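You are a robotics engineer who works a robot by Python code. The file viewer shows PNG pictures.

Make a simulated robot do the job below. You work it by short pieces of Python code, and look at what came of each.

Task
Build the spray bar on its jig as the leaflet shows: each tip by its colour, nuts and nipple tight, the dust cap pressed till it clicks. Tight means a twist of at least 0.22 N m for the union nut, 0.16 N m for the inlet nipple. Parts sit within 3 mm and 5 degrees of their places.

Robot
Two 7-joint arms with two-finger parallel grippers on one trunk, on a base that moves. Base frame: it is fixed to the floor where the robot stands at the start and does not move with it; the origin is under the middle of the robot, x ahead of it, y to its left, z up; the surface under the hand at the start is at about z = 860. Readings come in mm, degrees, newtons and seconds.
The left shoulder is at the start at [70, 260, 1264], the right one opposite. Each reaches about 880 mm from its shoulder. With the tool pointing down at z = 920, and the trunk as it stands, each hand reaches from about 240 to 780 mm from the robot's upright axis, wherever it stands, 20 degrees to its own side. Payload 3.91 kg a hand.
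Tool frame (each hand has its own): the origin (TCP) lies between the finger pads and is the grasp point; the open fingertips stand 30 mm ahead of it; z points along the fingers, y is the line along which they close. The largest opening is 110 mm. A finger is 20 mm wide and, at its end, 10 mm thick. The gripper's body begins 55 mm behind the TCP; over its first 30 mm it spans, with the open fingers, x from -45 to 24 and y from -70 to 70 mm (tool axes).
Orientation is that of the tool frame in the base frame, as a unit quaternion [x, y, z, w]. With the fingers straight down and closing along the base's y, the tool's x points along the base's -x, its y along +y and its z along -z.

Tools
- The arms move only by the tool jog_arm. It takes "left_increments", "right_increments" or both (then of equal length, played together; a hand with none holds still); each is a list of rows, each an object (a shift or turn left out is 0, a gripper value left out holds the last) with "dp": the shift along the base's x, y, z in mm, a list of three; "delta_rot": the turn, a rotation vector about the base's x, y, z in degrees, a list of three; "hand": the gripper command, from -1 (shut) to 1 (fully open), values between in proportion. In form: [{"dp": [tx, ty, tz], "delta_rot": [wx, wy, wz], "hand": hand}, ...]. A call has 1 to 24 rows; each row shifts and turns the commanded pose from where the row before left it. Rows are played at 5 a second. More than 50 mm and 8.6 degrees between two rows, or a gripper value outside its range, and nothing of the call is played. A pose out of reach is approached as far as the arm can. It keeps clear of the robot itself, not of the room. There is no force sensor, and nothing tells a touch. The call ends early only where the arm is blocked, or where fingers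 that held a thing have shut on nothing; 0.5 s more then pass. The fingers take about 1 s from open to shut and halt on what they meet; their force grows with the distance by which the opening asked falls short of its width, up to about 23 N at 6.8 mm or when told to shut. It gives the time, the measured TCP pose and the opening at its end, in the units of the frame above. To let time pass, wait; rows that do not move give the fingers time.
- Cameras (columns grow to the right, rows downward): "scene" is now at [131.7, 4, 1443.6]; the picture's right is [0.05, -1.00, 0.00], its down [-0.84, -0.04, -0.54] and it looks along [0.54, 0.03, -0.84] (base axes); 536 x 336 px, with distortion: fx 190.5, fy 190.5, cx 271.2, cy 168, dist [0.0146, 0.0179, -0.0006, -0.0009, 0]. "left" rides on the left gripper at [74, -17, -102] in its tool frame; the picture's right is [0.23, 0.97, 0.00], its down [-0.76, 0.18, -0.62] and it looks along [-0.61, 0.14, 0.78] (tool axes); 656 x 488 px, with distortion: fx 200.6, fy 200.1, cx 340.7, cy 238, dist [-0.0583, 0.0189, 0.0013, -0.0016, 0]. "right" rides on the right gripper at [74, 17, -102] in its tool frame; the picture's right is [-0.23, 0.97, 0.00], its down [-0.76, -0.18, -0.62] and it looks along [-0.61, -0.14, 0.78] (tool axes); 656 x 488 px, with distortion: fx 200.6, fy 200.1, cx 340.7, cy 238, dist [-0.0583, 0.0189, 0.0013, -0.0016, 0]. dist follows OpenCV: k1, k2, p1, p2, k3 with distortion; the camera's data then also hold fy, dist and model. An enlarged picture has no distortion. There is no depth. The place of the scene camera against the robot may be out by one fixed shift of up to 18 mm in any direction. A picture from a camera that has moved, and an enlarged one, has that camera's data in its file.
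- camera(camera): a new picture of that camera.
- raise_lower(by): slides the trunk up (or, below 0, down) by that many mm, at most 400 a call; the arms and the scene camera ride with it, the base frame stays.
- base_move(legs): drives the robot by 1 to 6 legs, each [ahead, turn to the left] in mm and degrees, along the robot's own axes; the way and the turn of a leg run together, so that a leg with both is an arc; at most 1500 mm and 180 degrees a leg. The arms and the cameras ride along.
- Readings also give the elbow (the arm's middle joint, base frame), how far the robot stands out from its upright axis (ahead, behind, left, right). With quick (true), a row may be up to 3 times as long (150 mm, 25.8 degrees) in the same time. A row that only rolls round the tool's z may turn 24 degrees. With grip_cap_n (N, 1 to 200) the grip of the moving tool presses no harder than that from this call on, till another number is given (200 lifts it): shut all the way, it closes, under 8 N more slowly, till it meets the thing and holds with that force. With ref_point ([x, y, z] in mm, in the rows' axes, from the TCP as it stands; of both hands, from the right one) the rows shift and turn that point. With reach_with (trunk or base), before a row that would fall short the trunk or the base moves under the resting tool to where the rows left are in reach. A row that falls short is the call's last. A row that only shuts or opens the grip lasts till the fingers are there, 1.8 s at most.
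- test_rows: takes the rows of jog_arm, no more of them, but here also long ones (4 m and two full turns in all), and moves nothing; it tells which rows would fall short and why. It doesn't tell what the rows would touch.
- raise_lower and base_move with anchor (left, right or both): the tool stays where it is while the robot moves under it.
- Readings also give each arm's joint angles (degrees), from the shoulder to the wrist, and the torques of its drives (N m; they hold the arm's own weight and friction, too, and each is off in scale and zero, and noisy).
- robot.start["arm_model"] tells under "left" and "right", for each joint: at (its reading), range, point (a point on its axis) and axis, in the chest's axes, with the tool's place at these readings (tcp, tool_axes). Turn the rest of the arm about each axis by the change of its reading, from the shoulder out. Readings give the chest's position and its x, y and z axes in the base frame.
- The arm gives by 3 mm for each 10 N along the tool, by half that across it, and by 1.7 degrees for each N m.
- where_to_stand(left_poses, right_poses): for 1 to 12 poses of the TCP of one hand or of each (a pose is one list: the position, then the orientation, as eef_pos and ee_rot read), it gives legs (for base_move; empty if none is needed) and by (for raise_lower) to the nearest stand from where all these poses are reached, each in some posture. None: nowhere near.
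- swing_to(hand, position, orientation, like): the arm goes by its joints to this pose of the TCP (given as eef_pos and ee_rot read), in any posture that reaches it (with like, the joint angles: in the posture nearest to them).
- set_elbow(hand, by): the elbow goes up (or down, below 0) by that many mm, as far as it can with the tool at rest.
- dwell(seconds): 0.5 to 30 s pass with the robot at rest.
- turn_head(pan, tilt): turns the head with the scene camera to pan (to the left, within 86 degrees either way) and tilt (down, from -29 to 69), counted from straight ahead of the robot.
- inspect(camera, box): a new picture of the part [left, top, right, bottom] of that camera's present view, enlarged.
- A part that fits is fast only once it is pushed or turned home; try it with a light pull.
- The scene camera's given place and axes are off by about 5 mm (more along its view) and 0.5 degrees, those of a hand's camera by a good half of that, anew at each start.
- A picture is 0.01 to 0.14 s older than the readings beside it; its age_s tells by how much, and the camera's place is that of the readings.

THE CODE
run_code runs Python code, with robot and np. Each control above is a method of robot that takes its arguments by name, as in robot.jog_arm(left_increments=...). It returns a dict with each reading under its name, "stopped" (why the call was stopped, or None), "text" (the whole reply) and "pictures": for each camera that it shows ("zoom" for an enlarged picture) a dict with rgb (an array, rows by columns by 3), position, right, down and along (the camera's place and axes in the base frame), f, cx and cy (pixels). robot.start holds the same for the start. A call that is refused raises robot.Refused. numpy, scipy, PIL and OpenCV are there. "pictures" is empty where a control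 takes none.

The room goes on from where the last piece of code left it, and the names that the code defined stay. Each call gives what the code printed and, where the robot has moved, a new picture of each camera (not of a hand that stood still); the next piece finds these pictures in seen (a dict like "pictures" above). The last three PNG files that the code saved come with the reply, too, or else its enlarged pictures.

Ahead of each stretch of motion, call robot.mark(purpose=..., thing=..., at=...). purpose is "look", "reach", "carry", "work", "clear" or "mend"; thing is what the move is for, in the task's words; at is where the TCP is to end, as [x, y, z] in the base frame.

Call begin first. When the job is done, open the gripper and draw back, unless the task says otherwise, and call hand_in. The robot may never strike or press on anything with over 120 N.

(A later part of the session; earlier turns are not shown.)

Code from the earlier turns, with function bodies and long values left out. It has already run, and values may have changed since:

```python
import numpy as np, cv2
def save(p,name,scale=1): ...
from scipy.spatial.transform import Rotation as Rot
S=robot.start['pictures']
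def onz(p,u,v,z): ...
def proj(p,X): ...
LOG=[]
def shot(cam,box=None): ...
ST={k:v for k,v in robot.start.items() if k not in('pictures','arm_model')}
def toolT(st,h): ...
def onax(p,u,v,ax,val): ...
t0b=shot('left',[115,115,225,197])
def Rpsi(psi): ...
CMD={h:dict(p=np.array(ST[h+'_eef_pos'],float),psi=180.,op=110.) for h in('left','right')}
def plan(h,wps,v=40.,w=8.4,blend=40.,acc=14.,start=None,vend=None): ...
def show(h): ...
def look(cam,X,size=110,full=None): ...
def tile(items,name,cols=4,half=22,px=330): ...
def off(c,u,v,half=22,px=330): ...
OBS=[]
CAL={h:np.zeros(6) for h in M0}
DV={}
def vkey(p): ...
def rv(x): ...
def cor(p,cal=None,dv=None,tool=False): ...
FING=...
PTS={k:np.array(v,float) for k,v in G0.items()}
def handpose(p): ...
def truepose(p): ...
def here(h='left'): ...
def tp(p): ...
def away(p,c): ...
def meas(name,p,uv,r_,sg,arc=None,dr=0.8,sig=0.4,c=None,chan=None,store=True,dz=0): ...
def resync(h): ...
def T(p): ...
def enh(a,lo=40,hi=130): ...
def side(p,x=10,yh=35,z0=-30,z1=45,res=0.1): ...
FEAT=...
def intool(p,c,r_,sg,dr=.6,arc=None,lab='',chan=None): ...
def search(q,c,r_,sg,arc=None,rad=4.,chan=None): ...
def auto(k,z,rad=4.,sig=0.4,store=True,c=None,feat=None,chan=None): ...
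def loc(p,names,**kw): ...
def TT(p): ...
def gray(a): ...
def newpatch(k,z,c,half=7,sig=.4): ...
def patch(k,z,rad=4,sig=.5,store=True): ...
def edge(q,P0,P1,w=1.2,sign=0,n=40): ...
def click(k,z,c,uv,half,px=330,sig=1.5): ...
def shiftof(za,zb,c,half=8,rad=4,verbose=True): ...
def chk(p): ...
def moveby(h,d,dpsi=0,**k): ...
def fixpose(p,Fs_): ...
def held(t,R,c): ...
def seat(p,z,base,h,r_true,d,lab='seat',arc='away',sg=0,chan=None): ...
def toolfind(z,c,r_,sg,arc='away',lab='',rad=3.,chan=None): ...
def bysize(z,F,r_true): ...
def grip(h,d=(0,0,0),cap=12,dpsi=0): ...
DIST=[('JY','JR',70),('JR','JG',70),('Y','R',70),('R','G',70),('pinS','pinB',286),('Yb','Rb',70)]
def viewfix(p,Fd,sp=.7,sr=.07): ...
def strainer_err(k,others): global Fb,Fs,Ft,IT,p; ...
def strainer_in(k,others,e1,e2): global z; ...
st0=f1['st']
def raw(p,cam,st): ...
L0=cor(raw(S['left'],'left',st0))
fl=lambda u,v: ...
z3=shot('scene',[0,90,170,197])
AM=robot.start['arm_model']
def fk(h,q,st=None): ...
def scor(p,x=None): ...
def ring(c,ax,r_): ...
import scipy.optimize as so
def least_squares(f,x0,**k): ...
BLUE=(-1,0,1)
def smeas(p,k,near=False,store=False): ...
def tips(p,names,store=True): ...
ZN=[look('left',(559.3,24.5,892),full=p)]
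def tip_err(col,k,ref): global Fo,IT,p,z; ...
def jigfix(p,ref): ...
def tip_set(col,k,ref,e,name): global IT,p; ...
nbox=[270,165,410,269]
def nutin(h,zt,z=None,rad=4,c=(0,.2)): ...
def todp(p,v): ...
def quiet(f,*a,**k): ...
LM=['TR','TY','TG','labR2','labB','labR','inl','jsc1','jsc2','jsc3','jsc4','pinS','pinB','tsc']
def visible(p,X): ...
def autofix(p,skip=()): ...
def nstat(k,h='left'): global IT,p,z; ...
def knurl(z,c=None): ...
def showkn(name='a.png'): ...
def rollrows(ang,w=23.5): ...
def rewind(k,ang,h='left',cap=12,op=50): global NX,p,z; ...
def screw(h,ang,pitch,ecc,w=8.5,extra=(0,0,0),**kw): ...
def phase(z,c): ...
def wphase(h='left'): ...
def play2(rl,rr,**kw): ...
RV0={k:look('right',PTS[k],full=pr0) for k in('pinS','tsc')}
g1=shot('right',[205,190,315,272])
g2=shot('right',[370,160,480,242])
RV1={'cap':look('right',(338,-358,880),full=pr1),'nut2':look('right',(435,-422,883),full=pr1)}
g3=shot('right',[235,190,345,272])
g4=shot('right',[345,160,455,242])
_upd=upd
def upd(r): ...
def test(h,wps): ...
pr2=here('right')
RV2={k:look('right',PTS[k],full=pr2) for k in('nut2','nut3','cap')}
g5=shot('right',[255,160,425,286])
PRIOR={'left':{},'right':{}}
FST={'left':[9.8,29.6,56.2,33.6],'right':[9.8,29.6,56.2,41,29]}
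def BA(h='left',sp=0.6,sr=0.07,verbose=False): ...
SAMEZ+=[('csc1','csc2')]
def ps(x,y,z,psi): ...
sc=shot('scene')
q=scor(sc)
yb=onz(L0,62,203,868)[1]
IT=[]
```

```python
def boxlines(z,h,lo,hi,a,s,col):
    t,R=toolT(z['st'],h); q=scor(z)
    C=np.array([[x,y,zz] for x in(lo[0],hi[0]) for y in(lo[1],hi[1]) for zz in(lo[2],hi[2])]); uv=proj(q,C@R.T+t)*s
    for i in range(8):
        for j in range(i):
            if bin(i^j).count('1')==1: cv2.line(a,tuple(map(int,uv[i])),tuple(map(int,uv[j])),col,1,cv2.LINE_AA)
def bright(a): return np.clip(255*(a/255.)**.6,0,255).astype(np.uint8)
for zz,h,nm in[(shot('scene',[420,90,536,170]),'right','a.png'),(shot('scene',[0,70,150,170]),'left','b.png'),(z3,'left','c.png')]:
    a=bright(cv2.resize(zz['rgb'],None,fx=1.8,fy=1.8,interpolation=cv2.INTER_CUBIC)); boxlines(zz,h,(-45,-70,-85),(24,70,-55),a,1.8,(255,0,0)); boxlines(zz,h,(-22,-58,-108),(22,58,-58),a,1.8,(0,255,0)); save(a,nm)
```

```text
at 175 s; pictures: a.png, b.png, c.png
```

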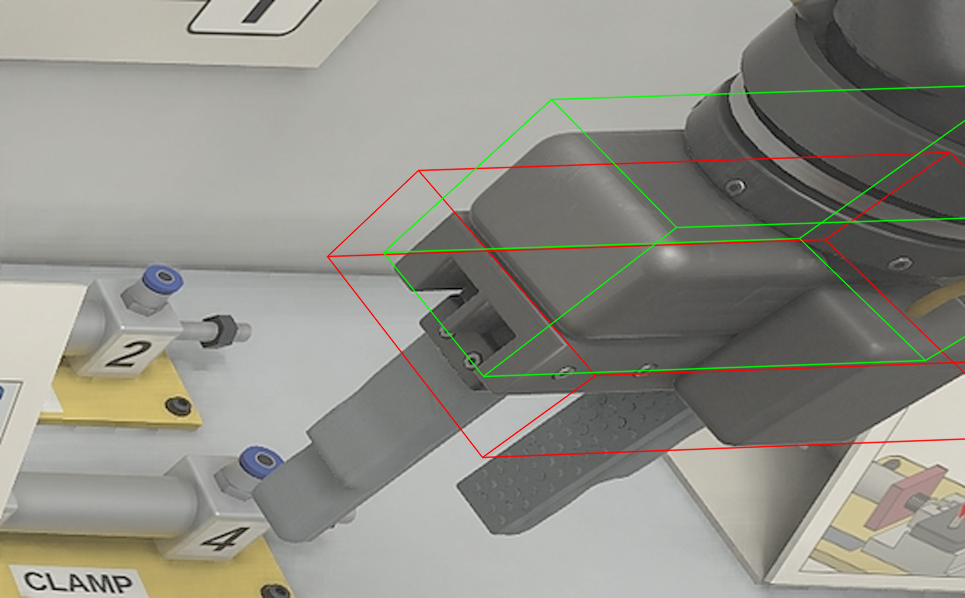

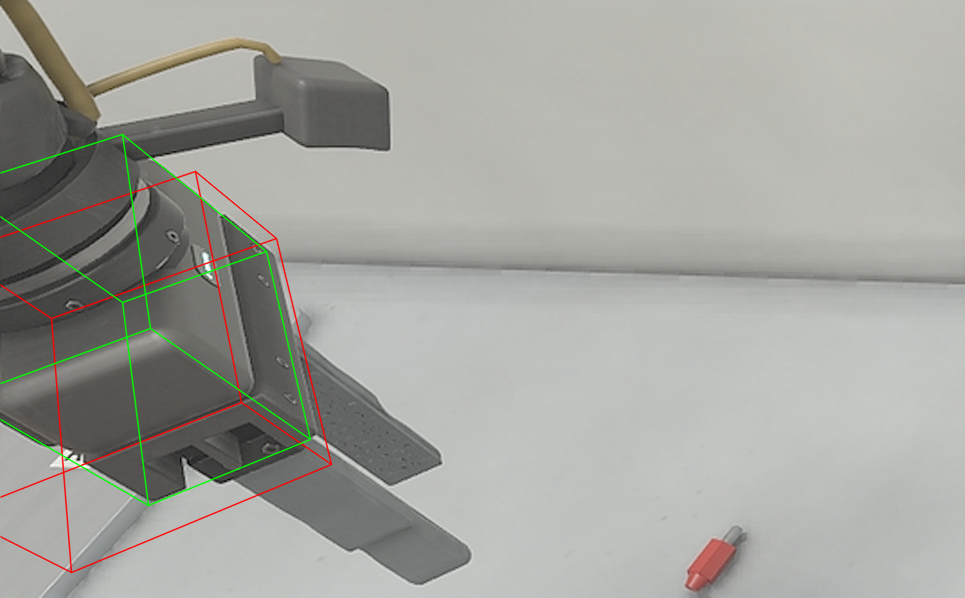

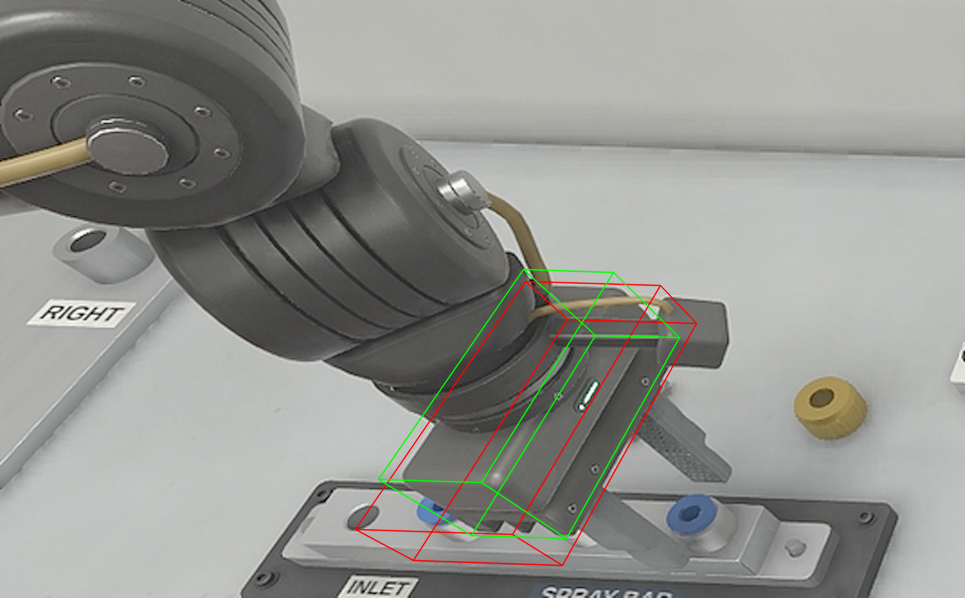

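```python
WL=[(566,230,995,45,44),(559.3,24.4,975,60,None),(559.3,24.4,930,60,None)]
WR=[(572,-432,1050,-50,None),(565,-318.4,1000,-90,None),(564,-318.4,915,-90,None)]
assert test('left',WL+[(None,None,910,None)]) and test('right',WR+[(None,None,894,None)])
robot.mark(purpose='reach',thing='union nut and inlet nipple',at=[564,-318.4,895])
rl,_=plan('left',WL,blend=25,acc=10); rr,_=plan('right',WR,blend=25,acc=10); print(len(rl),len(rr))
r=play2(rl,rr); pl=here('left'); pr3=here('right')
IT=[]; zl=shot('left',nbox); auto('nip',look('left',PTS['nip'],full=pl)); IT.append(('hex',cor(zl),np.r_[PTS['nip'][:2],889.5],[]))
loc(pr3,['nut3']); Xr=nutin('right',883.66-handpose(pr3)[0][2]); tile(IT,'a.png',3)
```

```text
every row is in reach
every row is in reach
21 17
left t=179.5 pos [560.4  23.9 929.4] psi 60.00 tilt [-0.11  0.2 ] open 43.5 | cmd [559.3  24.4 930. ] 60.00 
   q [93.9, -2.5, -114.9, 71.8, -67.4, 11.3, 45.8] tq [23.91, 2.21, 6.15, -2.86, 0.11, -0.37, -0.07] elbow [445.0, 216.1, 1276.5] chest [0.8, -0.7, 1264.0]
right t=179.5 pos [ 565.2 -318.3  912.8] psi -90.16 tilt [ 0.16 -0.  ] open 56.0 | cmd [ 564.  -318.4  915. ] -90.00 
   q [95.7, 34.2, -120.6, 86.2, -63.0, 6.5, 52.3] tq [23.63, -1.03, 5.48, -1.18, 0.08, 0.04, -0.03] elbow [399.1, -447.1, 1281.4] chest [0.8, -0.7, 1264.0]
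hand [560.61  23.48 929.9 ] psi 60.00 tilt [-0.08  0.19] cam-cmd [ 1.52 -1.33  0.4 ] reading-cmd [ 1.1 -0.5 -0.6]
hand [ 565.61 -318.49  912.64] psi -90.11 tilt [0.04 0.04] cam-cmd [ 2.03 -0.28 -2.53] reading-cmd [ 1.2  0.1 -2.2]
nip [559.37  24.18 908.44] d [ 0.35 -0.21] r 3.62 inl 1.00
nut3 [ 564.29 -319.4   883.66] d [ 0.12 -1.02] r 7.66 inl 0.99
hole [  0.94  -1.34 -28.98] r 7.66 inl 1.00
face [  0.95  -1.33 -28.98] r 16.81 inl 0.76
nut in tool [  0.26  -1.16 -30.24]
at 179 s; pictures: scene, right, left, a.png
```

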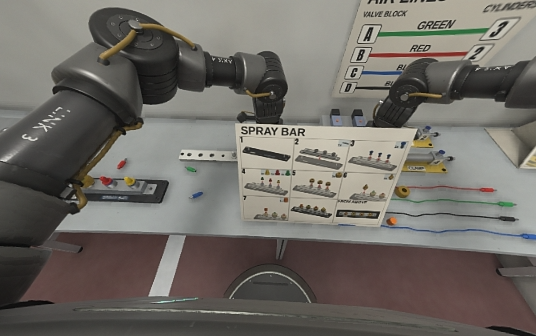

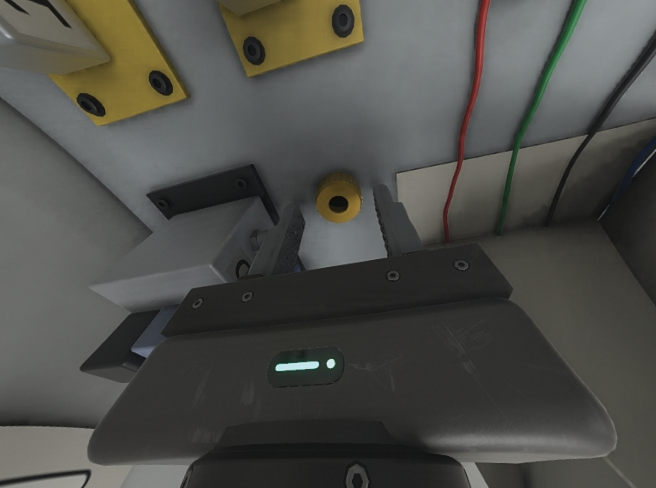

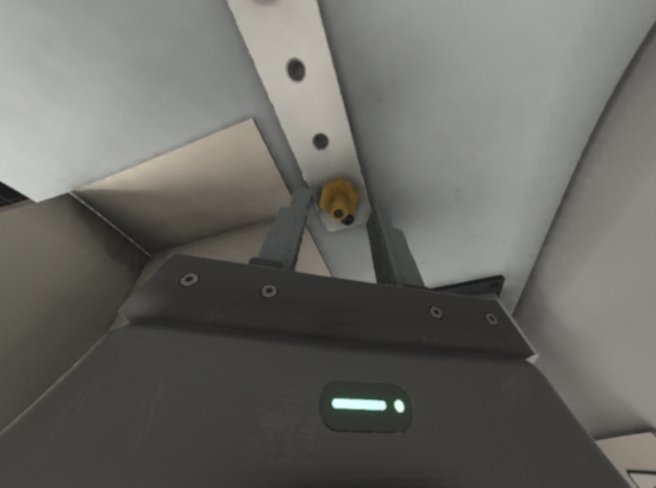

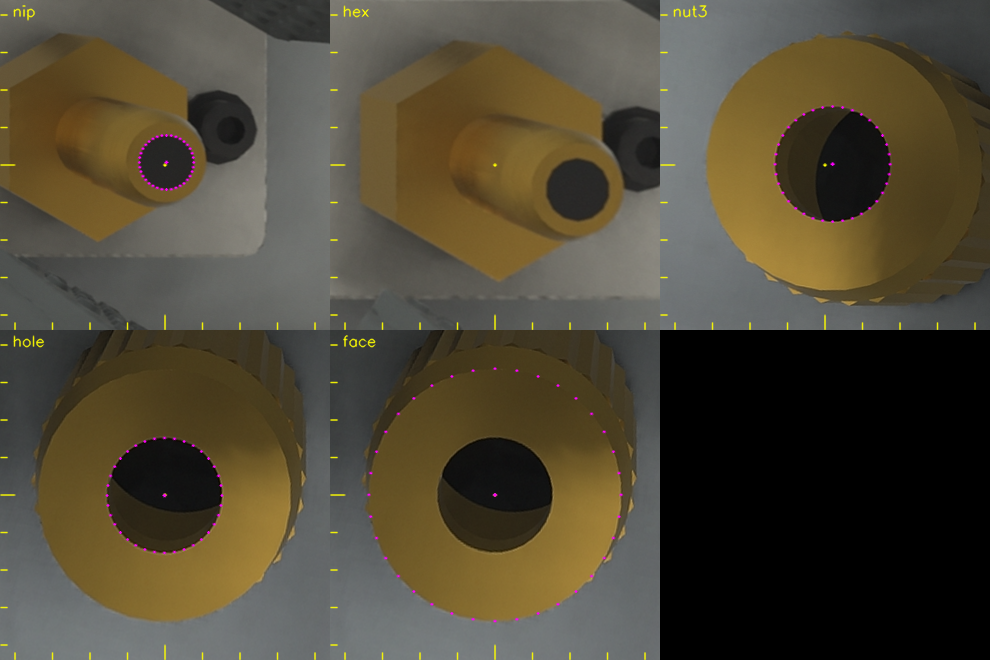

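```python
IT=[]; loc(pr3,['csc1'],rad=5); BA('right'); print(PTS['nut3'],PTS['csc1'])
Fn=toolfind(zl,(0,0,908.44-handpose(pl)[0][2]),3.62,1,arc=None,lab='nip')
dl=todp(pl,Fn['c']-[0,.15,-2.2])*[.8,.8,1]; dr=todp(pr3,np.array([.6,-1.25,-29.7])-[0,0,-11])*[.8,.8,1]; print(dl,dr)
rl,_=plan('left',[tuple(CMD['left']['p']+dl)],v=9,acc=4); rr,_=plan('right',[tuple(CMD['right']['p']+dr)],v=9,acc=4)
r=play2(rl,rr); pl=here('left'); pr4=here('right'); loc(pr4,['nut3','csc1'])
zl=shot('left',nbox); Fn=toolfind(zl,(0,0,908.44-handpose(pl)[0][2]),3.62,1,arc=None,lab='nip'); IT.append(('hex',TT(zl),np.array([0,0,-21.]),[]))
Xr=nutin('right',-11); tile(IT[-6:],'a.png',3)
```

```text
csc1 [ 538.12 -418.08  874.  ] d [0.54 0.54] r 2.25 inl 1.00
cal [ 0.63  3.31 -4.94  0.14 -0.21 -0.04] sd [0.36 0.26 0.47 0.07 0.09 0.07] cost 9.6 fing [ 9.85 29.45 56.19 40.99 28.95]
[ 564.3  -318.83  883.65] [ 537.91 -418.73  870.53]
nip [ -0.02   1.39 -21.46] r 3.60 inl 1.00
[ -0.89   0.53 -19.26] [ -0.99  -0.47 -18.7 ]
left t=180.8 pos [558.7  26.4 909.7] psi 60.00 tilt [-0.11  0.2 ] open 43.5 | cmd [558.41  24.93 910.74] 60.00 
   q [91.9, -2.6, -115.7, 71.0, -66.3, 10.0, 45.2] tq [24.32, 1.14, 6.42, -3.18, 0.0, -0.22, -0.11] elbow [447.4, 214.0, 1262.4] chest [0.6, -0.6, 1264.0]
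right t=180.8 pos [ 565.4 -319.   894. ] psi -90.16 tilt [ 0.16 -0.  ] open 56.0 | cmd [ 563.01 -318.87  896.3 ] -90.00 
   q [93.4, 33.8, -120.8, 84.6, -61.4, 5.5, 51.3] tq [24.52, -0.13, 5.23, -0.91, 0.11, 0.03, -0.03] elbow [400.6, -447.3, 1264.2] chest [0.6, -0.6, 1264.0]
hand [558.63  26.41 910.29] psi 60.04 tilt [-0.12  0.21] cam-cmd [0.16 1.49 0.13] reading-cmd [ 0.29  1.47 -1.04]
hand [ 564.76 -319.89  893.82] psi -90.08 tilt [0.04 0.06] cam-cmd [ 1.12 -1.91 -2.67] reading-cmd [ 2.39 -0.13 -2.3 ]
nut3 [ 563.84 -318.85  883.65] d [-0.46 -0.02] r 7.73 inl 1.00
csc1 [ 537.33 -418.89  870.53] d [-0.58 -0.16] r 2.32 inl 1.00
nip [-1.11 -1.04 -1.85] r 3.62 inl 1.00
hole [ -1.56  -0.8  -11.  ] r 7.78 inl 1.00
face [ -1.56  -0.8  -11.  ] r 17.08 inl 0.88
nut in tool [ -1.06  -0.92 -10.23]
at 181 s; pictures: scene, right, left, a.png
```

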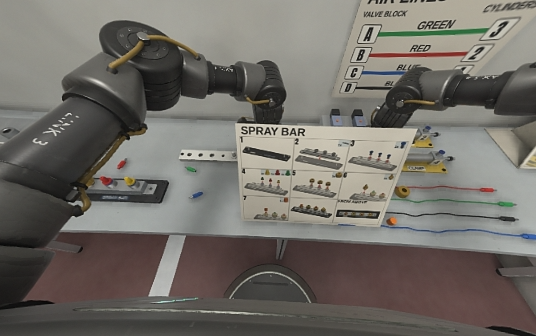

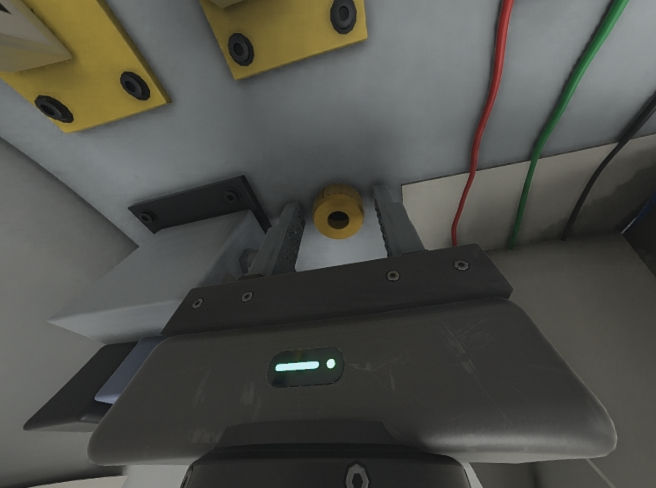

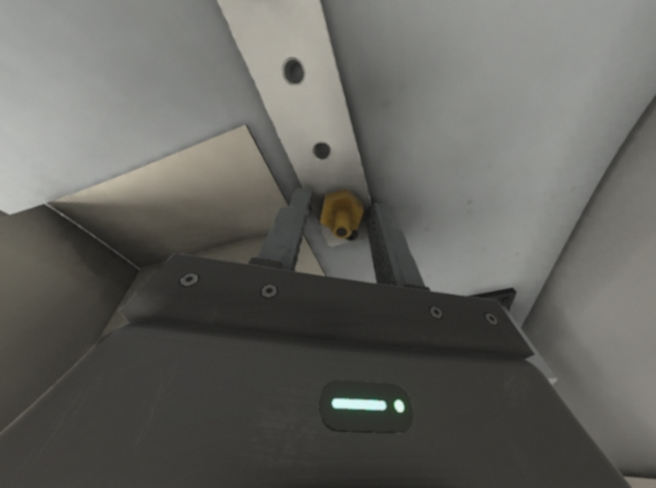

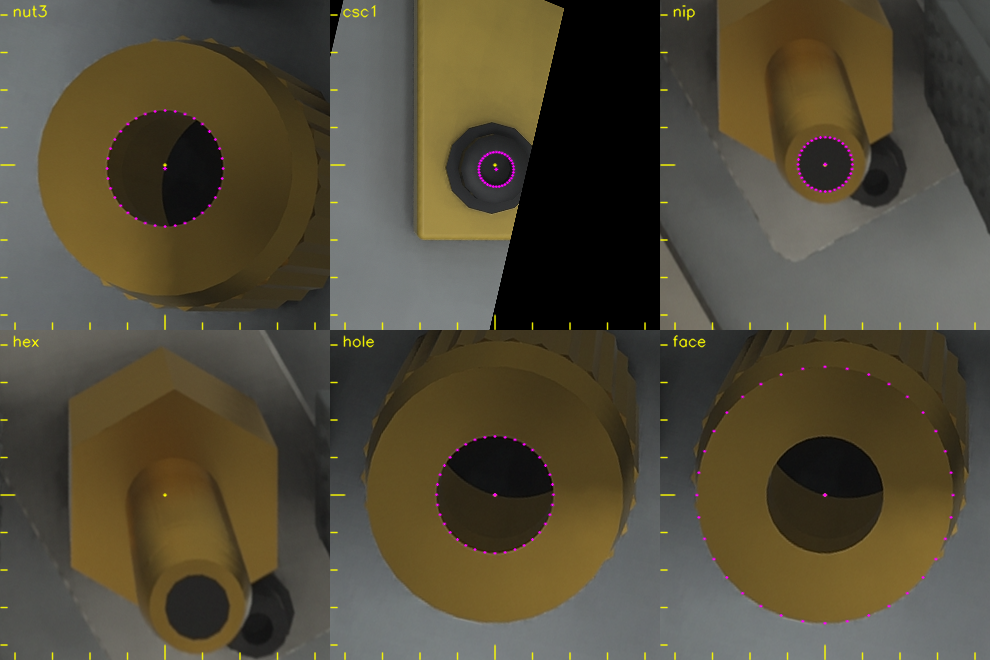

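```python
dl=todp(pl,Fn['c']-[0,.15,Fn['c'][2]])*.55; dr=todp(pr4,Xr-[0,0,Xr[2]])*.7
r=play2([{'dp':[float(x) for x in dl]},{'hand':-1},{'hand':-1}],[{'dp':[float(x) for x in dr]},{'hand':-1},{'hand':-1}],grip_cap_n=200)
IT=[]; zl=shot('left',nbox); Fn=toolfind(zl,(0,0,-2),3.62,1,arc=None,lab='nip'); Xr=nutin('right',-10.3)
assert 25<ST['left_opening']<28.5 and 35<ST['right_opening']<39
WL=[(None,None,975,None,None),(566,240,1030,85,None),(330,480,1080,170,None)]
WR=[(None,None,960,None,None),(568,-318,1185,-10,None),(430,-150,1180,50,None),(428,0,1180,85,None)]
ok=test('left',WL) and test('right',WR)
rl,_=plan('left',WL,blend=30,acc=8); rr,_=plan('right',WR,blend=25,acc=8); print(len(rl),len(rr))
c=CMD['right']['p']+np.cumsum([x['dp'] for x in rr],0); print(c[8:16])
```

```text
left t=182.0 pos [558.1  24.7 909.4] psi 60.00 tilt [-0.11  0.2 ] open 26.1 | cmd [558.67  24.08 910.74] 60.00 
   q [91.8, -2.8, -115.6, 70.8, -66.3, 10.0, 45.2] tq [23.22, 1.18, 5.87, -3.17, 0.2, -0.26, -0.13] elbow [446.4, 213.7, 1263.5] chest [0.7, -1.0, 1264.0]
right t=182.0 pos [ 563.5 -319.7  893.3] psi -90.16 tilt [ 0.16 -0.  ] open 37.0 | cmd [ 562.36 -318.12  896.3 ] -90.00 
   q [93.5, 33.8, -120.8, 84.8, -61.5, 5.4, 51.5] tq [24.75, -0.68, 5.53, -1.05, 0.08, 0.05, -0.08] elbow [401.8, -448.1, 1270.3] chest [0.7, -1.0, 1264.0]
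nip [ 0.12  0.18 -2.  ] r 3.61 inl 1.00
hole [ -0.29  -0.06 -10.3 ] r 7.74 inl 1.00
face [ -0.29  -0.06 -10.3 ] r 16.99 inl 0.87
nut in tool [ -0.17  -0.1  -10.11]
left hand would fall short: row 3 (row 3: joint 3, 5 at its end (1 is at the shoulder); short by 11.0 mm and 2.0 degrees; another posture of the arm reaches the last pose; with reach_with the robot looks for a place from which the rows are in reach)
22 27
[[ 565.5  -318.05 1085.09]
 [ 566.08 -318.04 1108.47]
 [ 566.67 -318.03 1131.85]
 [ 567.25 -318.02 1155.24]
 [ 565.34 -315.05 1175.56]
 [ 554.01 -300.97 1184.38]
 [ 534.98 -277.8  1183.8 ]
 [ 515.86 -254.52 1183.11]]
at 182 s; pictures: scene, right, left, 775_zoom.png, 776_zoom.png
```

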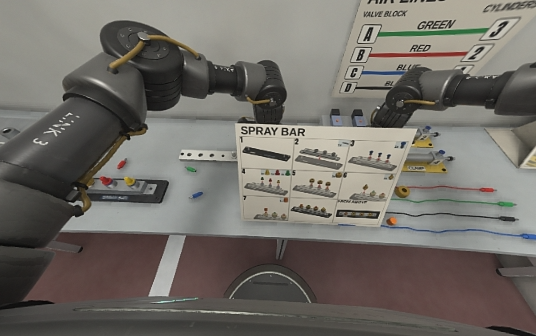

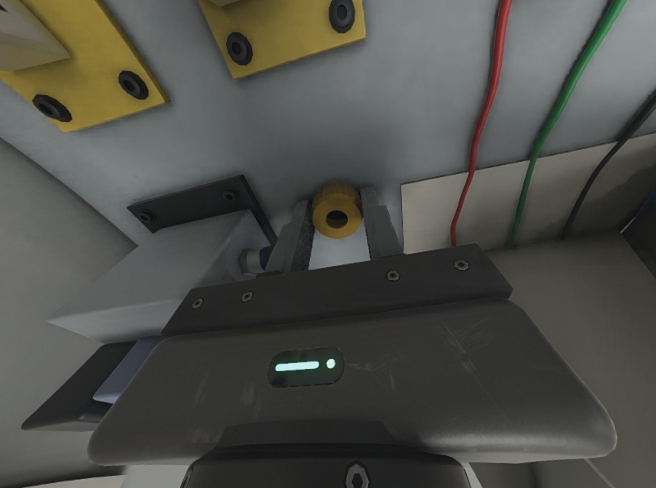

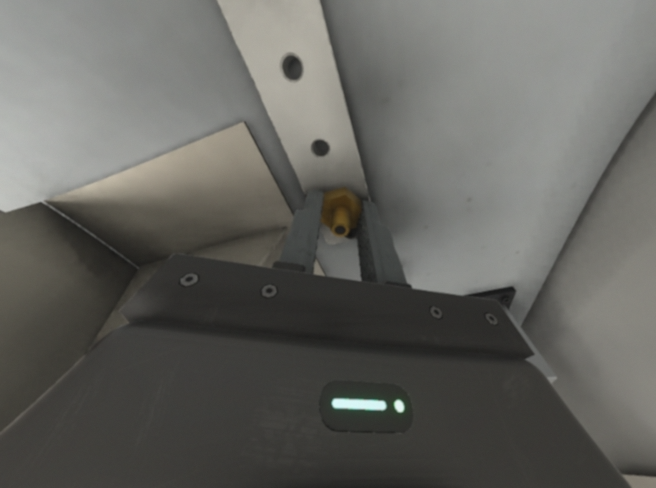

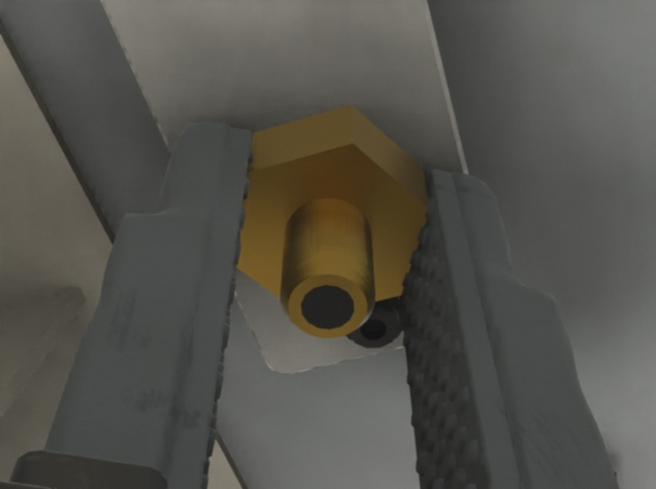

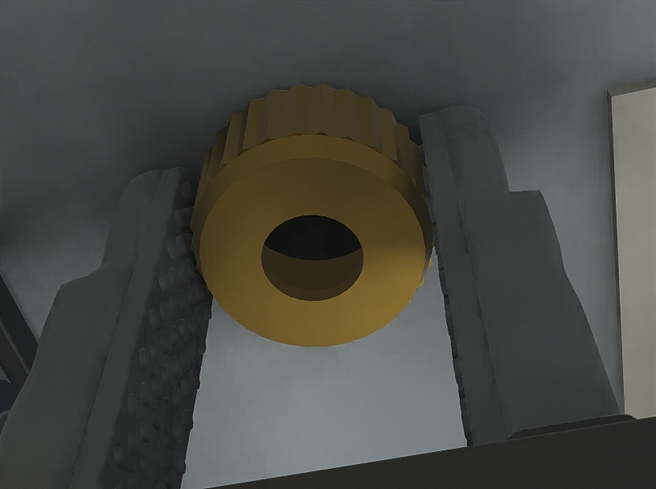

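```python
robot.mark(purpose='carry',thing='union nut',at=[409.6,506.9,951.5])
up=[{'dp':[0,0,d]} for d in(2,4,6,9,10,6)]
r=play2(up,up)
IT=[]; zl=shot('left',nbox); Fn2=toolfind(zl,(0,0,-2),3.62,1,arc=None,lab='nip'); Xr2=nutin('right',-10.3)
assert np.linalg.norm(Fn2['c']-Fn['c'])<.5 and np.linalg.norm(Xr2-Xr)<1
WL=[(None,None,985,None,None),(566,240,1030,85,None),(400,450,1050,170,None)]
WR=[(568,-318,1188,-15,None),(430,-150,1183,45,None),(428,0,1183,85,None)]
assert test('left',WL) and test('right',WR)
rl,_=plan('left',WL,blend=30,acc=10); rr,_=plan('right',WR,blend=25,acc=14,w=8.5); print(len(rl),len(rr))
r=play2(rl,rr); print(ST['stands out'])
Fn2=toolfind(shot('left',nbox),(0,0,-2),3.62,1,arc=None,lab='nip'); Xr2=nutin('right',-10.3)
pr5=here('right'); pl=here('left')
save(look('scene',np.array(ST['left_eef_pos'])+[-10,10,-25],size=90),'c.png',1.8); zsn=LOG[-1]
```

```text
left t=183.6 pos [558.9  24.4 947.2] psi 60.00 tilt [-0.02  0.26] open 26.1 | cmd [558.67  24.08 947.74] 60.00 
   q [96.0, -2.0, -114.2, 73.8, -68.1, 12.5, 46.9] tq [23.53, 1.72, 6.41, -3.37, 0.03, -0.21, -0.1] elbow [443.4, 220.6, 1291.3] chest [-1.0, -0.6, 1263.6]
right t=183.6 pos [ 563.6 -319.   930.9] psi -90.16 tilt [ 0.16 -0.  ] open 37.0 | cmd [ 562.36 -318.12  933.3 ] -90.00 
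   q [98.2, 34.6, -120.9, 87.9, -64.0, 7.7, 53.2] tq [24.72, -1.01, 5.82, -1.28, -0.03, 0.11, -0.03] elbow [395.5, -449.8, 1294.8] chest [-1.0, -0.6, 1263.6]
nip [ 0.12  0.18 -2.  ] r 3.61 inl 1.00
hole [  1.45  -0.52 -10.3 ] r 7.55 inl 0.68
face [  0.51  -0.29 -10.3 ] r 17.38 inl 0.50
nut in tool [ 1.41 -0.53 -9.38]
Traceback (most recent call last):
  File "code91", line 6, in <module>
    assert np.linalg.norm(Fn2['c']-Fn['c'])<.5 and np.linalg.norm(Xr2-Xr)<1
           ^^^^^^^^^^^^^^^^^^^^^^^^^^^^^^^^^^^^^^^^^^^^^^^^^^^^^^^^^^^^^^^^
AssertionError
at 184 s; pictures: scene, right, left, 780_zoom.png, 781_zoom.png
```

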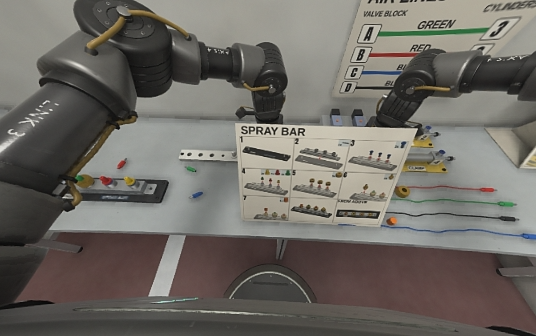

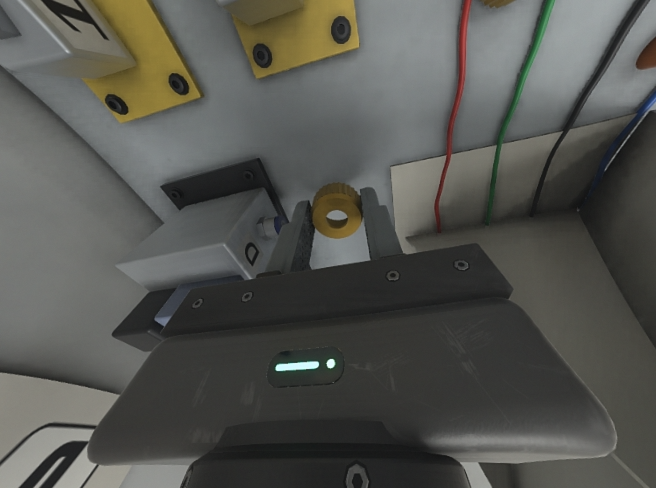

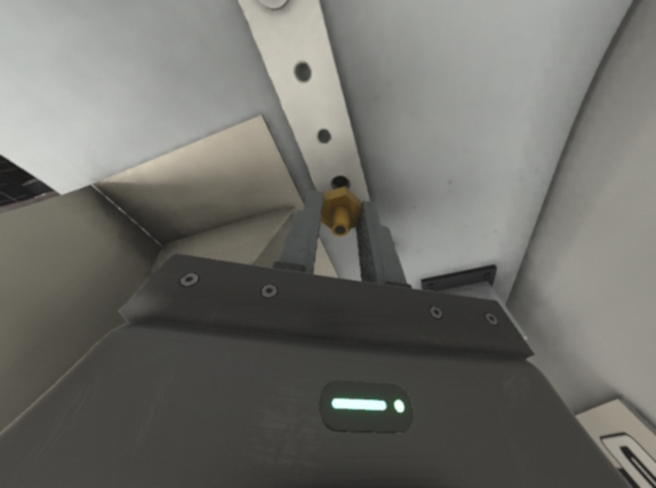

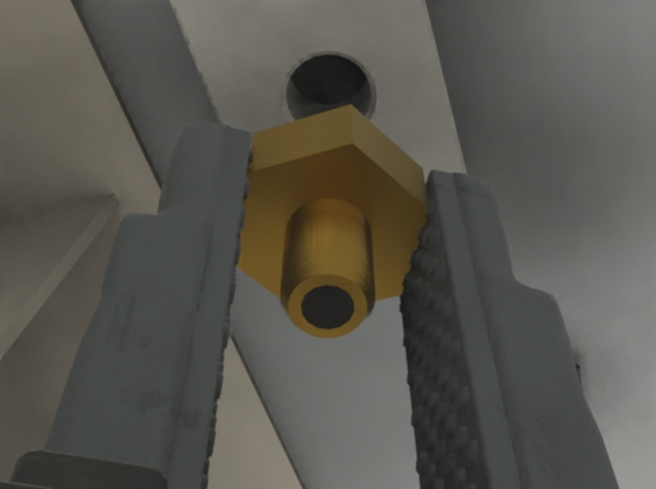

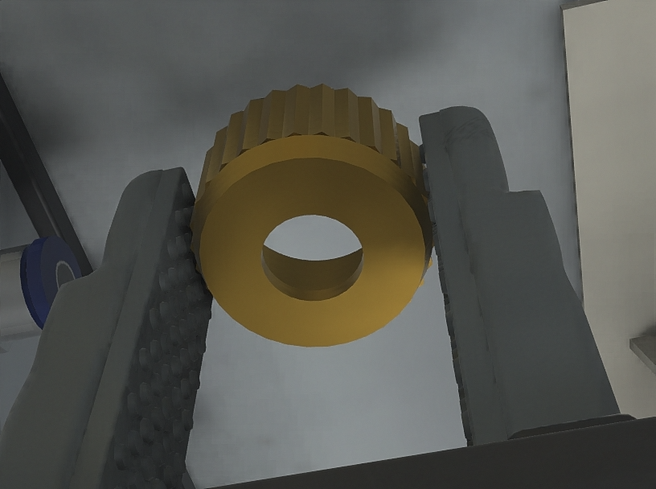

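```python
def nutheld(h,c,z=None):
    z=z or shot(h,nbox); F=toolfind(z,c,17,1,arc='away',chan=BLUE,rad=2.5,lab='nut'); return F
nutheld('right',Xr)
WL=[(None,None,985,None,None),(566,240,1030,85,None),(400,450,1050,170,None)]
WR=[(568,-318,1190,-15,None),(430,-150,1185,45,None),(428,0,1185,85,None)]
assert test('left',WL) and test('right',WR)
rl,_=plan('left',WL,blend=30,acc=10); rr,_=plan('right',WR,blend=25,acc=14,w=8.5); print(len(rl),len(rr))
r=play2(rl,rr); print(ST['stands out'])
Fn2=toolfind(shot('left',nbox),(0,0,-2),3.62,1,arc=None,lab='nip'); nutheld('right',Xr)
pr5=here('right'); pl=here('left')
zsn=look('scene',np.array(ST['left_eef_pos'])+[-10,10,-25],size=90); save(zsn,'c.png',1.8)
```

```text
nut [ -0.13  -0.11 -10.11] r 16.98 inl 0.97
every row is in reach
every row is in reach
20 24
left t=188.9 pos [ 399.2  451.2 1049.7] psi 170.02 tilt [ 0.21 -0.25] open 26.1 | cmd [ 400.  450. 1050.] 170.00 
   q [124.8, 67.8, -124.8, 122.4, -81.2, 9.4, 131.5] tq [12.24, -6.6, 7.08, -2.7, 0.13, -0.26, -0.09] elbow [217.3, 602.3, 1346.8] chest [-0.9, -0.2, 1263.6]
right t=188.9 pos [ 428.8   -1.9 1183.3] psi 85.06 tilt [-0.25 -0.23] open 37.0 | cmd [ 428.   -0. 1185.] 85.00 
   q [132.1, 0.5, -108.8, 105.0, -60.5, 36.3, -68.1] tq [18.47, 4.25, 4.18, -4.53, 0.04, 0.07, -0.1] elbow [358.8, -234.7, 1508.2] chest [-0.9, -0.2, 1263.6]
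[488.0, 284.0, 679.0, 324.0]
nip [ 0.13  0.18 -2.  ] r 3.61 inl 1.00
nut [ -0.09  -0.12 -10.11] r 16.98 inl 0.97
hand [ 429.     -2.03 1182.95] psi 85.00 tilt [-0.34 -0.25] cam-cmd [ 1.2  -2.16 -2.4 ] reading-cmd [ 0.8 -1.9 -1.7]
hand [ 399.42  450.86 1049.93] psi 170.01 tilt [ 0.25 -0.23] cam-cmd [-0.35  0.51  0.16] reading-cmd [-0.8  1.2 -0.3]
at 189 s; pictures: scene, right, left, c.png
```

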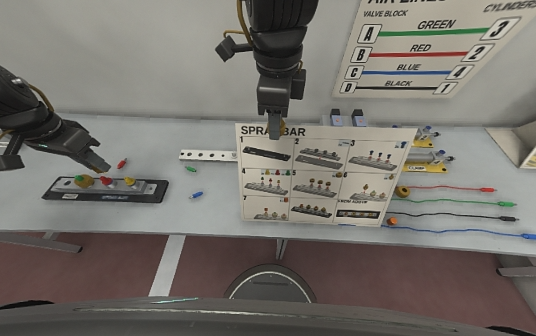

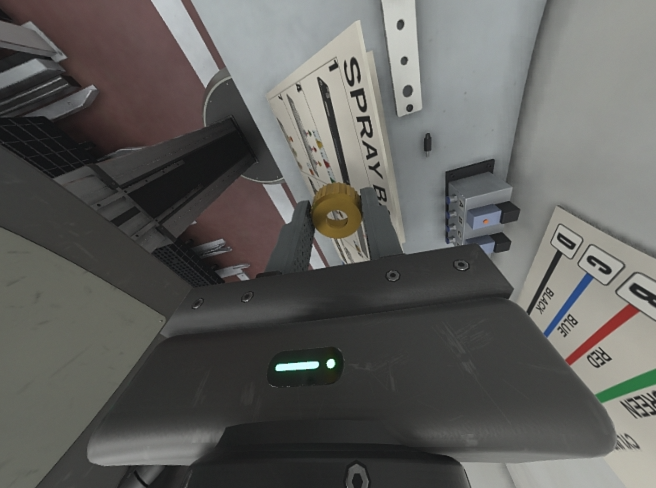

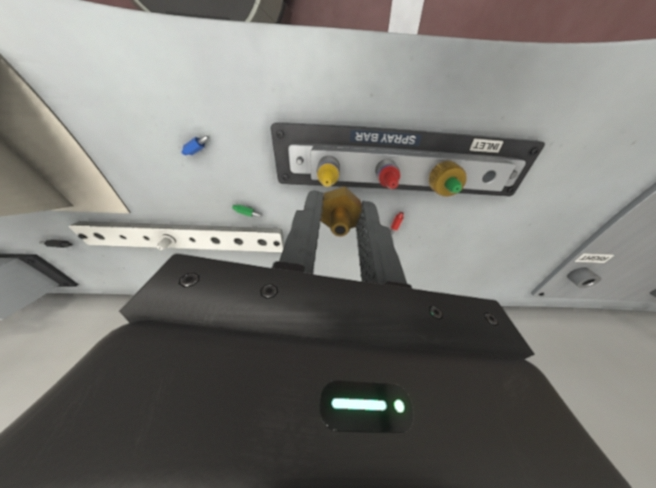

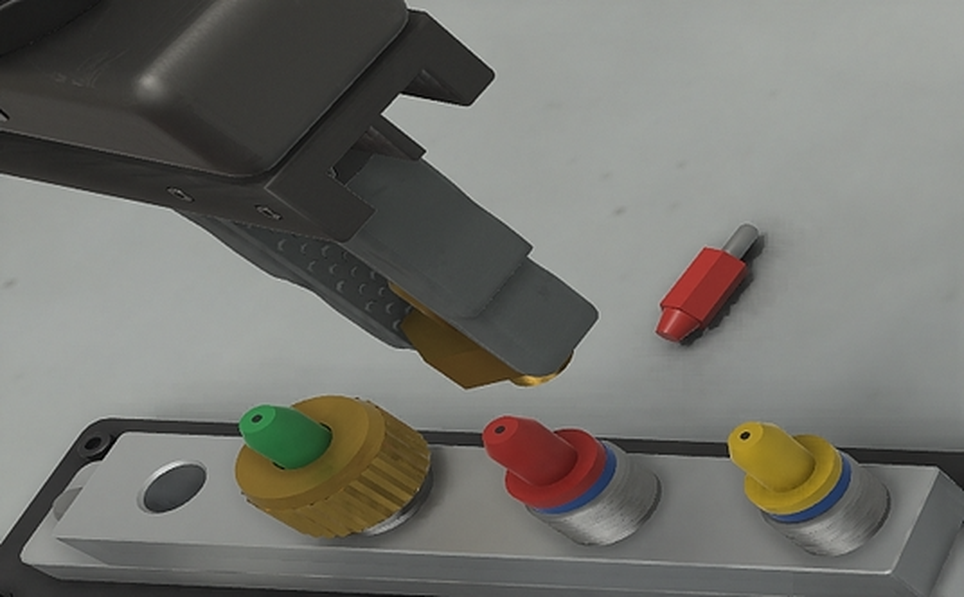

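```python
q=cor(pr5); print('behind',[onz(q,u,v,0)[:2] for u,v in[(98,88),(62,50),(243,267),(225,241),(60,120)]])
def ik(h,stand,X,psi,ez,q0=None,cz=1263.6):
    Rz=rv([0,0,stand[2]]); st={'chest axes':Rz.T.tolist(),'chest position':[stand[0],stand[1],cz]}; rg=np.array(AM[h]['range']); Rt=Rpsi(psi).as_matrix()
    def f(q):
        P,A,R=fk(h,q,st); return np.r_[P[7]-X,np.degrees(Rot.from_matrix(R@Rt.T).as_rotvec())*3,(P[3][2]-ez)*.02]
    best=None
    for j2 in(0,60,120):
        for j7 in(-100,0,100):
            s=so.least_squares(f,np.array([100,j2,-120,90,-65,5,j7],float),bounds=(rg[:,0],rg[:,1]))
            if best is None or s.cost<best.cost-1e-3: best=s
    P,A,R=fk(h,best.x,st); return best.x,P,np.linalg.norm(best.fun[:6])
def leafdist(P):
    Ls=np.array([[322+151*a,y,862+264*a] for a in np.linspace(0,1,16) for y in np.linspace(-326,94,43)])
    return [round(float(min(np.linalg.norm(Ls-(P[i]+(P[i+1]-P[i])*t),axis=1).min() for t in np.linspace(0,1,12)))) for i in(2,3,4,5)]
for stand in[(20,330,22),(20,330,15),(10,350,18)]:
    print(stand)
    for n,X,psi in[('nut2',(442,-426,894),0),('nut2 up',(400,-430,1100),0),('over',(300,-200,1100),0),('cap',(340,-362,896),-90),('JY',(410,437,945),90),('JR',(410,507,945),90),('port',(410,642,960),90)]:
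        qq,P,err=ik('right',stand,np.array(X,float),psi,1300 if X[2]<1000 else 1400); print('  ',n,np.round(qq),'elbow',np.round(P[3]),'err %.1f'%err,leafdist(P))
```

```text
behind [array([-774.95,  445.35]), array([-771.93,  579.22]), array([-872.18, -976.64]), array([-825.55, -650.9 ]), array([-1131.65,   402.82])]
(20, 330, 22)
   nut2 [ -6. 100. -76.  60. -11.  40. -72.] elbow [ 335. -231. 1300.] err 0.0 [222, 72, 72, 100]
   nut2 up [  31.  118.  -71.   62.  -68.   38. -112.] elbow [ 247. -234. 1400.] err 0.0 [334, 239, 207, 167]
   over [ 62. 140. -67. 133. -78.  18. -69.] elbow [  64. -219. 1400.] err 0.0 [379, 299, 238, 205]
   cap [  72.  118. -114.   86.  -51.   11.   -8.] elbow [ 173. -263. 1300.] err 0.0 [338, 133, 102, 77]
   JY [  97.    4. -111.  115.  -68.   -2.  -49.] elbow [ 532.  258. 1300.] err 0.0 [206, 246, 348, 345]
   JR [  97.   -5. -111.  100.  -67.    3.  -53.] elbow [ 505.  311. 1300.] err 0.0 [230, 280, 417, 414]
   port [ 88. -23. -96.  57. -84.   1. -78.] elbow [ 428.  404. 1248.] err 2.8 [263, 336, 548, 546]
(20, 330, 15)
   nut2 [ 109.   88. -147.   49.  -60.   25. -108.] elbow [ 286. -259. 1248.] err 0.0 [223, 77, 78, 100]
   nut2 up [  15.  115.  -50.   64.  -70.   36. -109.] elbow [ 231. -249. 1400.] err 0.0 [354, 242, 207, 167]
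   over [ 56. 129. -58. 135. -78.  18. -62.] elbow [  68. -247. 1400.] err 0.0 [395, 301, 238, 205]
   cap [  63.  109. -104.   88.  -51.   10.   -4.] elbow [ 164. -281. 1300.] err 0.0 [355, 135, 102, 77]
   JY [  97.   -3. -111.  107.  -68.    1.  -56.] elbow [ 504.  241. 1300.] err 0.0 [206, 230, 348, 345]
   JR [  98.  -13. -111.   93.  -67.    6.  -60.] elbow [ 475.  298. 1300.] err 0.0 [235, 268, 417, 414]
   port [ 86. -23. -93.  63. -79.  -3. -80.] elbow [ 433.  354. 1238.] err 30.3 [245, 286, 505, 508]
(10, 350, 18)
   nut2 [  95.   87. -147.   39.  -51.   38. -106.] elbow [ 312. -222. 1241.] err 0.0 [198, 58, 61, 100]
   nut2 up [  10.  115.  -59.   57.  -61.   46. -109.] elbow [ 258. -216. 1400.] err 0.0 [342, 231, 207, 167]
   over [ 58. 133. -63. 129. -78.  18. -69.] elbow [  64. -218. 1400.] err 0.0 [395, 299, 238, 205]
   cap [  64.  110. -108.   81.  -49.   14.   -7.] elbow [ 176. -253. 1300.] err 0.0 [344, 132, 102, 77]
   JY [  97.    3. -111.  113.  -68.   -1.  -54.] elbow [ 514.  247. 1300.] err 0.0 [210, 235, 348, 345]
   JR [  97.   -6. -111.   99.  -67.    4.  -58.] elbow [ 489.  304. 1300.] err 0.0 [238, 273, 417, 414]
   port [ 87. -23. -94.  59. -84.  -1. -80.] elbow [ 422.  395. 1245.] err 7.3 [273, 328, 541, 541]
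at 189 s; pictures: none, as the robot has not moved
```

```python
def ik(h,stand,X,psi,ez,cz=1263.6):
    Rz=rv([0,0,stand[2]]); st={'chest axes':Rz.T.tolist(),'chest position':[stand[0],stand[1],cz]}; rg=np.array(AM[h]['range']); Rt=Rpsi(psi).as_matrix()
    def f(q):
        P,A,R=fk(h,q,st); return np.r_[P[7]-X,np.degrees(R[:2,2])*3,(P[3][2]-ez)*.05,q[6]*.01,(q[0]-95)*.01]
    best=None
    for j2 in(10,70,120):
        s=so.least_squares(f,np.array([95,j2,-115,90,-65,5,0],float),bounds=(rg[:,0],rg[:,1]),max_nfev=60)
        if best is None or s.cost<best.cost-1e-3: best=s
    P,A,R=fk(h,best.x,st); return best.x,P,np.linalg.norm(best.fun[:5])
for stand in[(75,300,30),(60,280,33),(50,260,38),(40,230,45),(40,300,32)]:
    print(stand)
    for n,X in[('nut2',(442,-426,894)),('nut2 up',(400,-430,1050)),('over',(280,-250,1050)),('cap',(340,-362,896)),('JR',(410,507,945)),('port',(410,642,960))]:
        qq,P,err=ik('right',stand,np.array(X,float),0,1275 if X[2]<1000 else 1350); print('  ',n,np.round(qq[:6]),'elbow',np.round(P[3]),'err %.1f'%err,leafdist(P))
```

```text
(75, 300, 30)
   nut2 [  80.  119. -122.   65.  -54.   20.] elbow [ 297. -269. 1275.] err 0.0 [230, 83, 84, 100]
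   nut2 up [ 68. 132. -91.  71. -78.  20.] elbow [ 235. -259. 1350.] err 0.0 [280, 213, 171, 140]
   over [  23.  147. -123.  128.   -4.   12.] elbow [ 262. -156. 1535.] err 0.4 [307, 271, 224, 197]
   cap [  85.  140. -116.   91.  -61.    4.] elbow [ 163. -256. 1275.] err 0.0 [286, 137, 102, 77]
   JR [  93.   -3. -105.  107.  -75.   -2.] elbow [ 565.  343. 1275.] err 0.0 [196, 304, 417, 414]
   port [  93.  -21. -104.   69.  -77.    8.] elbow [ 481.  422. 1275.] err 0.0 [223, 360, 552, 549]
(60, 280, 33)
   nut2 [  81.  123. -121.   68.  -55.   18.] elbow [ 289. -279. 1275.] err 0.0 [237, 87, 87, 100]
   nut2 up [ 69. 135. -92.  74. -78.  18.] elbow [ 226. -269. 1350.] err 0.0 [285, 214, 171, 140]
   over [ -42.  109. -134.  130.   80.    9.] elbow [ 503. -179. 1352.] err 0.0 [201, 219, 224, 197]
   cap [  85.  143. -116.   93.  -61.    2.] elbow [ 157. -266. 1275.] err 0.0 [290, 137, 102, 77]
   JR [  93.   -1. -105.  105.  -75.   -1.] elbow [ 557.  336. 1275.] err 0.0 [194, 296, 417, 414]
   port [  93.  -19. -105.   64.  -76.   10.] elbow [ 468.  418. 1275.] err 0.0 [224, 356, 552, 549]
(50, 260, 38)
   nut2 [  83.  129. -122.   69.  -55.   17.] elbow [ 288. -281. 1275.] err 0.0 [238, 88, 88, 100]
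   nut2 up [ 71. 140. -94.  75. -78.  18.] elbow [ 225. -270. 1350.] err 0.0 [282, 214, 171, 140]
   over [   2.  128. -147.  131.   40.   10.] elbow [ 428. -165. 1485.] err 1.5 [260, 270, 222, 195]
   cap [  81.  147. -120.   95.  -55.    4.] elbow [ 168. -268. 1293.] err 0.1 [287, 136, 102, 77]
   JR [  93.    3. -105.  105.  -75.   -1.] elbow [ 559.  338. 1275.] err 0.0 [192, 299, 417, 414]
   port [  93.  -15. -106.   64.  -76.   10.] elbow [ 469.  418. 1275.] err 0.0 [221, 357, 552, 549]
(40, 230, 45)
   nut2 [  84.  137. -123.   70.  -56.   16.] elbow [ 286. -284. 1275.] err 0.0 [239, 90, 89, 100]
   nut2 up [  61.  147. -109.   82.  -58.   29.] elbow [ 247. -258. 1401.] err 0.9 [283, 204, 171, 140]
   over [  24.  147. -147.  131.   12.   10.] elbow [ 326. -166. 1534.] err 0.4 [289, 271, 224, 197]
   cap [  70.  147. -135.   98.  -33.   10.] elbow [ 224. -271. 1349.] err 0.3 [278, 134, 102, 77]
   JR [  93.    9. -106.  105.  -75.   -1.] elbow [ 563.  341. 1275.] err 0.0 [189, 302, 417, 414]
   port [  93.   -9. -106.   64.  -76.   10.] elbow [ 472.  419. 1275.] err 0.0 [217, 357, 552, 549]
(40, 300, 32)
   nut2 [  78.  116. -125.   60.  -50.   25.] elbow [ 304. -257. 1275.] err 0.0 [225, 76, 77, 100]
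   nut2 up [ 66. 129. -92.  66. -77.  22.] elbow [ 239. -254. 1350.] err 0.0 [296, 210, 171, 140]
   over [  25.  147. -119.  127.   -8.   13.] elbow [ 238. -153. 1532.] err 0.5 [326, 271, 224, 197]
   cap [  85.  138. -116.   88.  -60.    5.] elbow [ 162. -256. 1275.] err 0.0 [303, 136, 102, 77]
   JR [  93.    2. -105.  106.  -75.   -1.] elbow [ 550.  331. 1275.] err 0.0 [205, 290, 417, 414]
   port [  93.  -16. -105.   68.  -77.    8.] elbow [ 467.  418. 1275.] err 0.0 [240, 357, 552, 549]
at 189 s; pictures: none, as the robot has not moved
```

```python
for th,X in[(62,(410,507,945)),(55,(410,437,945)),(85,(410,642,955))]:
    qq,P,err=ik('right',(0,0,th),np.array(X,float),0,1290); print(th,np.round(qq[:6]),np.round(P[3]),round(err,1),leafdist(P))
def turn(a):
    o=np.array(ST['robot x, y, heading']); old={h:dict(CMD[h]) for h in CMD}
    r=robot.base_move(legs=[[0,a]]); _upd(r); n=np.array(ST['robot x, y, heading']); print('base',n)
    for h in CMD:
        CMD[h]['p']=rv([0,0,n[2]-o[2]])@(old[h]['p']-np.r_[o[:2],0])+np.r_[n[:2],0]; CMD[h]['psi']=old[h]['psi']+n[2]-o[2]; show(h)
    return r
r=turn(62); print(r['text'][-700:])
```

```text
62 [  97.    2. -124.   58.  -63.   23.] [ 432.  278. 1290.] 0.0 [194, 250, 414, 414]
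55 [  96.    4. -116.   71.  -67.   14.] [ 469.  219. 1290.] 0.0 [174, 207, 348, 345]
85 [  98.   19. -136.   48.  -60.   33.] [ 397.  402. 1290.] 0.0 [229, 357, 542, 549]
base [-0.5 -0.8 60.9]
left t=192.1 pos [-198.5  568.6 1049.5] psi -129.18 tilt [0.1  0.05] open 26.1 | cmd [-200.55  568.35 1050.  ] 231.00 
   q [124.6, 67.6, -124.7, 122.3, -81.2, 9.3, 131.6] tq [12.55, -6.49, 6.94, -2.78, 0.12, -0.25, -0.08] elbow [-417.9, 479.8, 1345.3] chest [0.2, 0.4, 1263.9]
right t=192.1 pos [ 210.7  376.1 1183.3] psi 145.81 tilt [-0.1  -0.33] open 37.0 | cmd [ 206.6   374.67 1185.  ] 146.00 
   q [132.0, 0.5, -108.9, 104.9, -60.6, 36.3, -68.1] tq [18.64, 4.88, 4.53, -4.68, 0.17, 0.03, -0.07] elbow [382.8, 200.9, 1511.1] chest [0.2, 0.4, 1263.9]
24.6, 67.6, -124.7, 122.3, -81.2, 9.3, 131.6]
left_joint torques: [12.55, -6.49, 6.94, -2.78, 0.12, -0.25, -0.08]
left_elbow: [-417.9, 479.8, 1345.3]
right_eef_pos: [210.7, 376.1, 1183.3]
right_ee_rot: [0.294, 0.956, -0.003, 0.0]
right_opening: 37.0
right_joint angles: [132.0, 0.5, -108.9, 104.9, -60.6, 36.3, -68.1]
right_joint torques: [18.64, 4.88, 4.53, -4.68, 0.17, 0.03, -0.07]
right_elbow: [382.8, 200.9, 1511.1]
trunk travel left (down, up): [-774.0, 166.0]
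robot x, y, heading: [-0.5, -0.8, 60.9]
stands out: [489.0, 284.0, 678.0, 325.0]
chest position: [0.2, 0.4, 1263.9]
chest axes: [[0.4872, 0.8733, -0.0006], [-0.8733, 0.4872, 0.0002], [0.0005, 0.0005, 1.0]]
head pan, tilt: [2.7, 57.1]
at 192 s; pictures: scene, right, left
```

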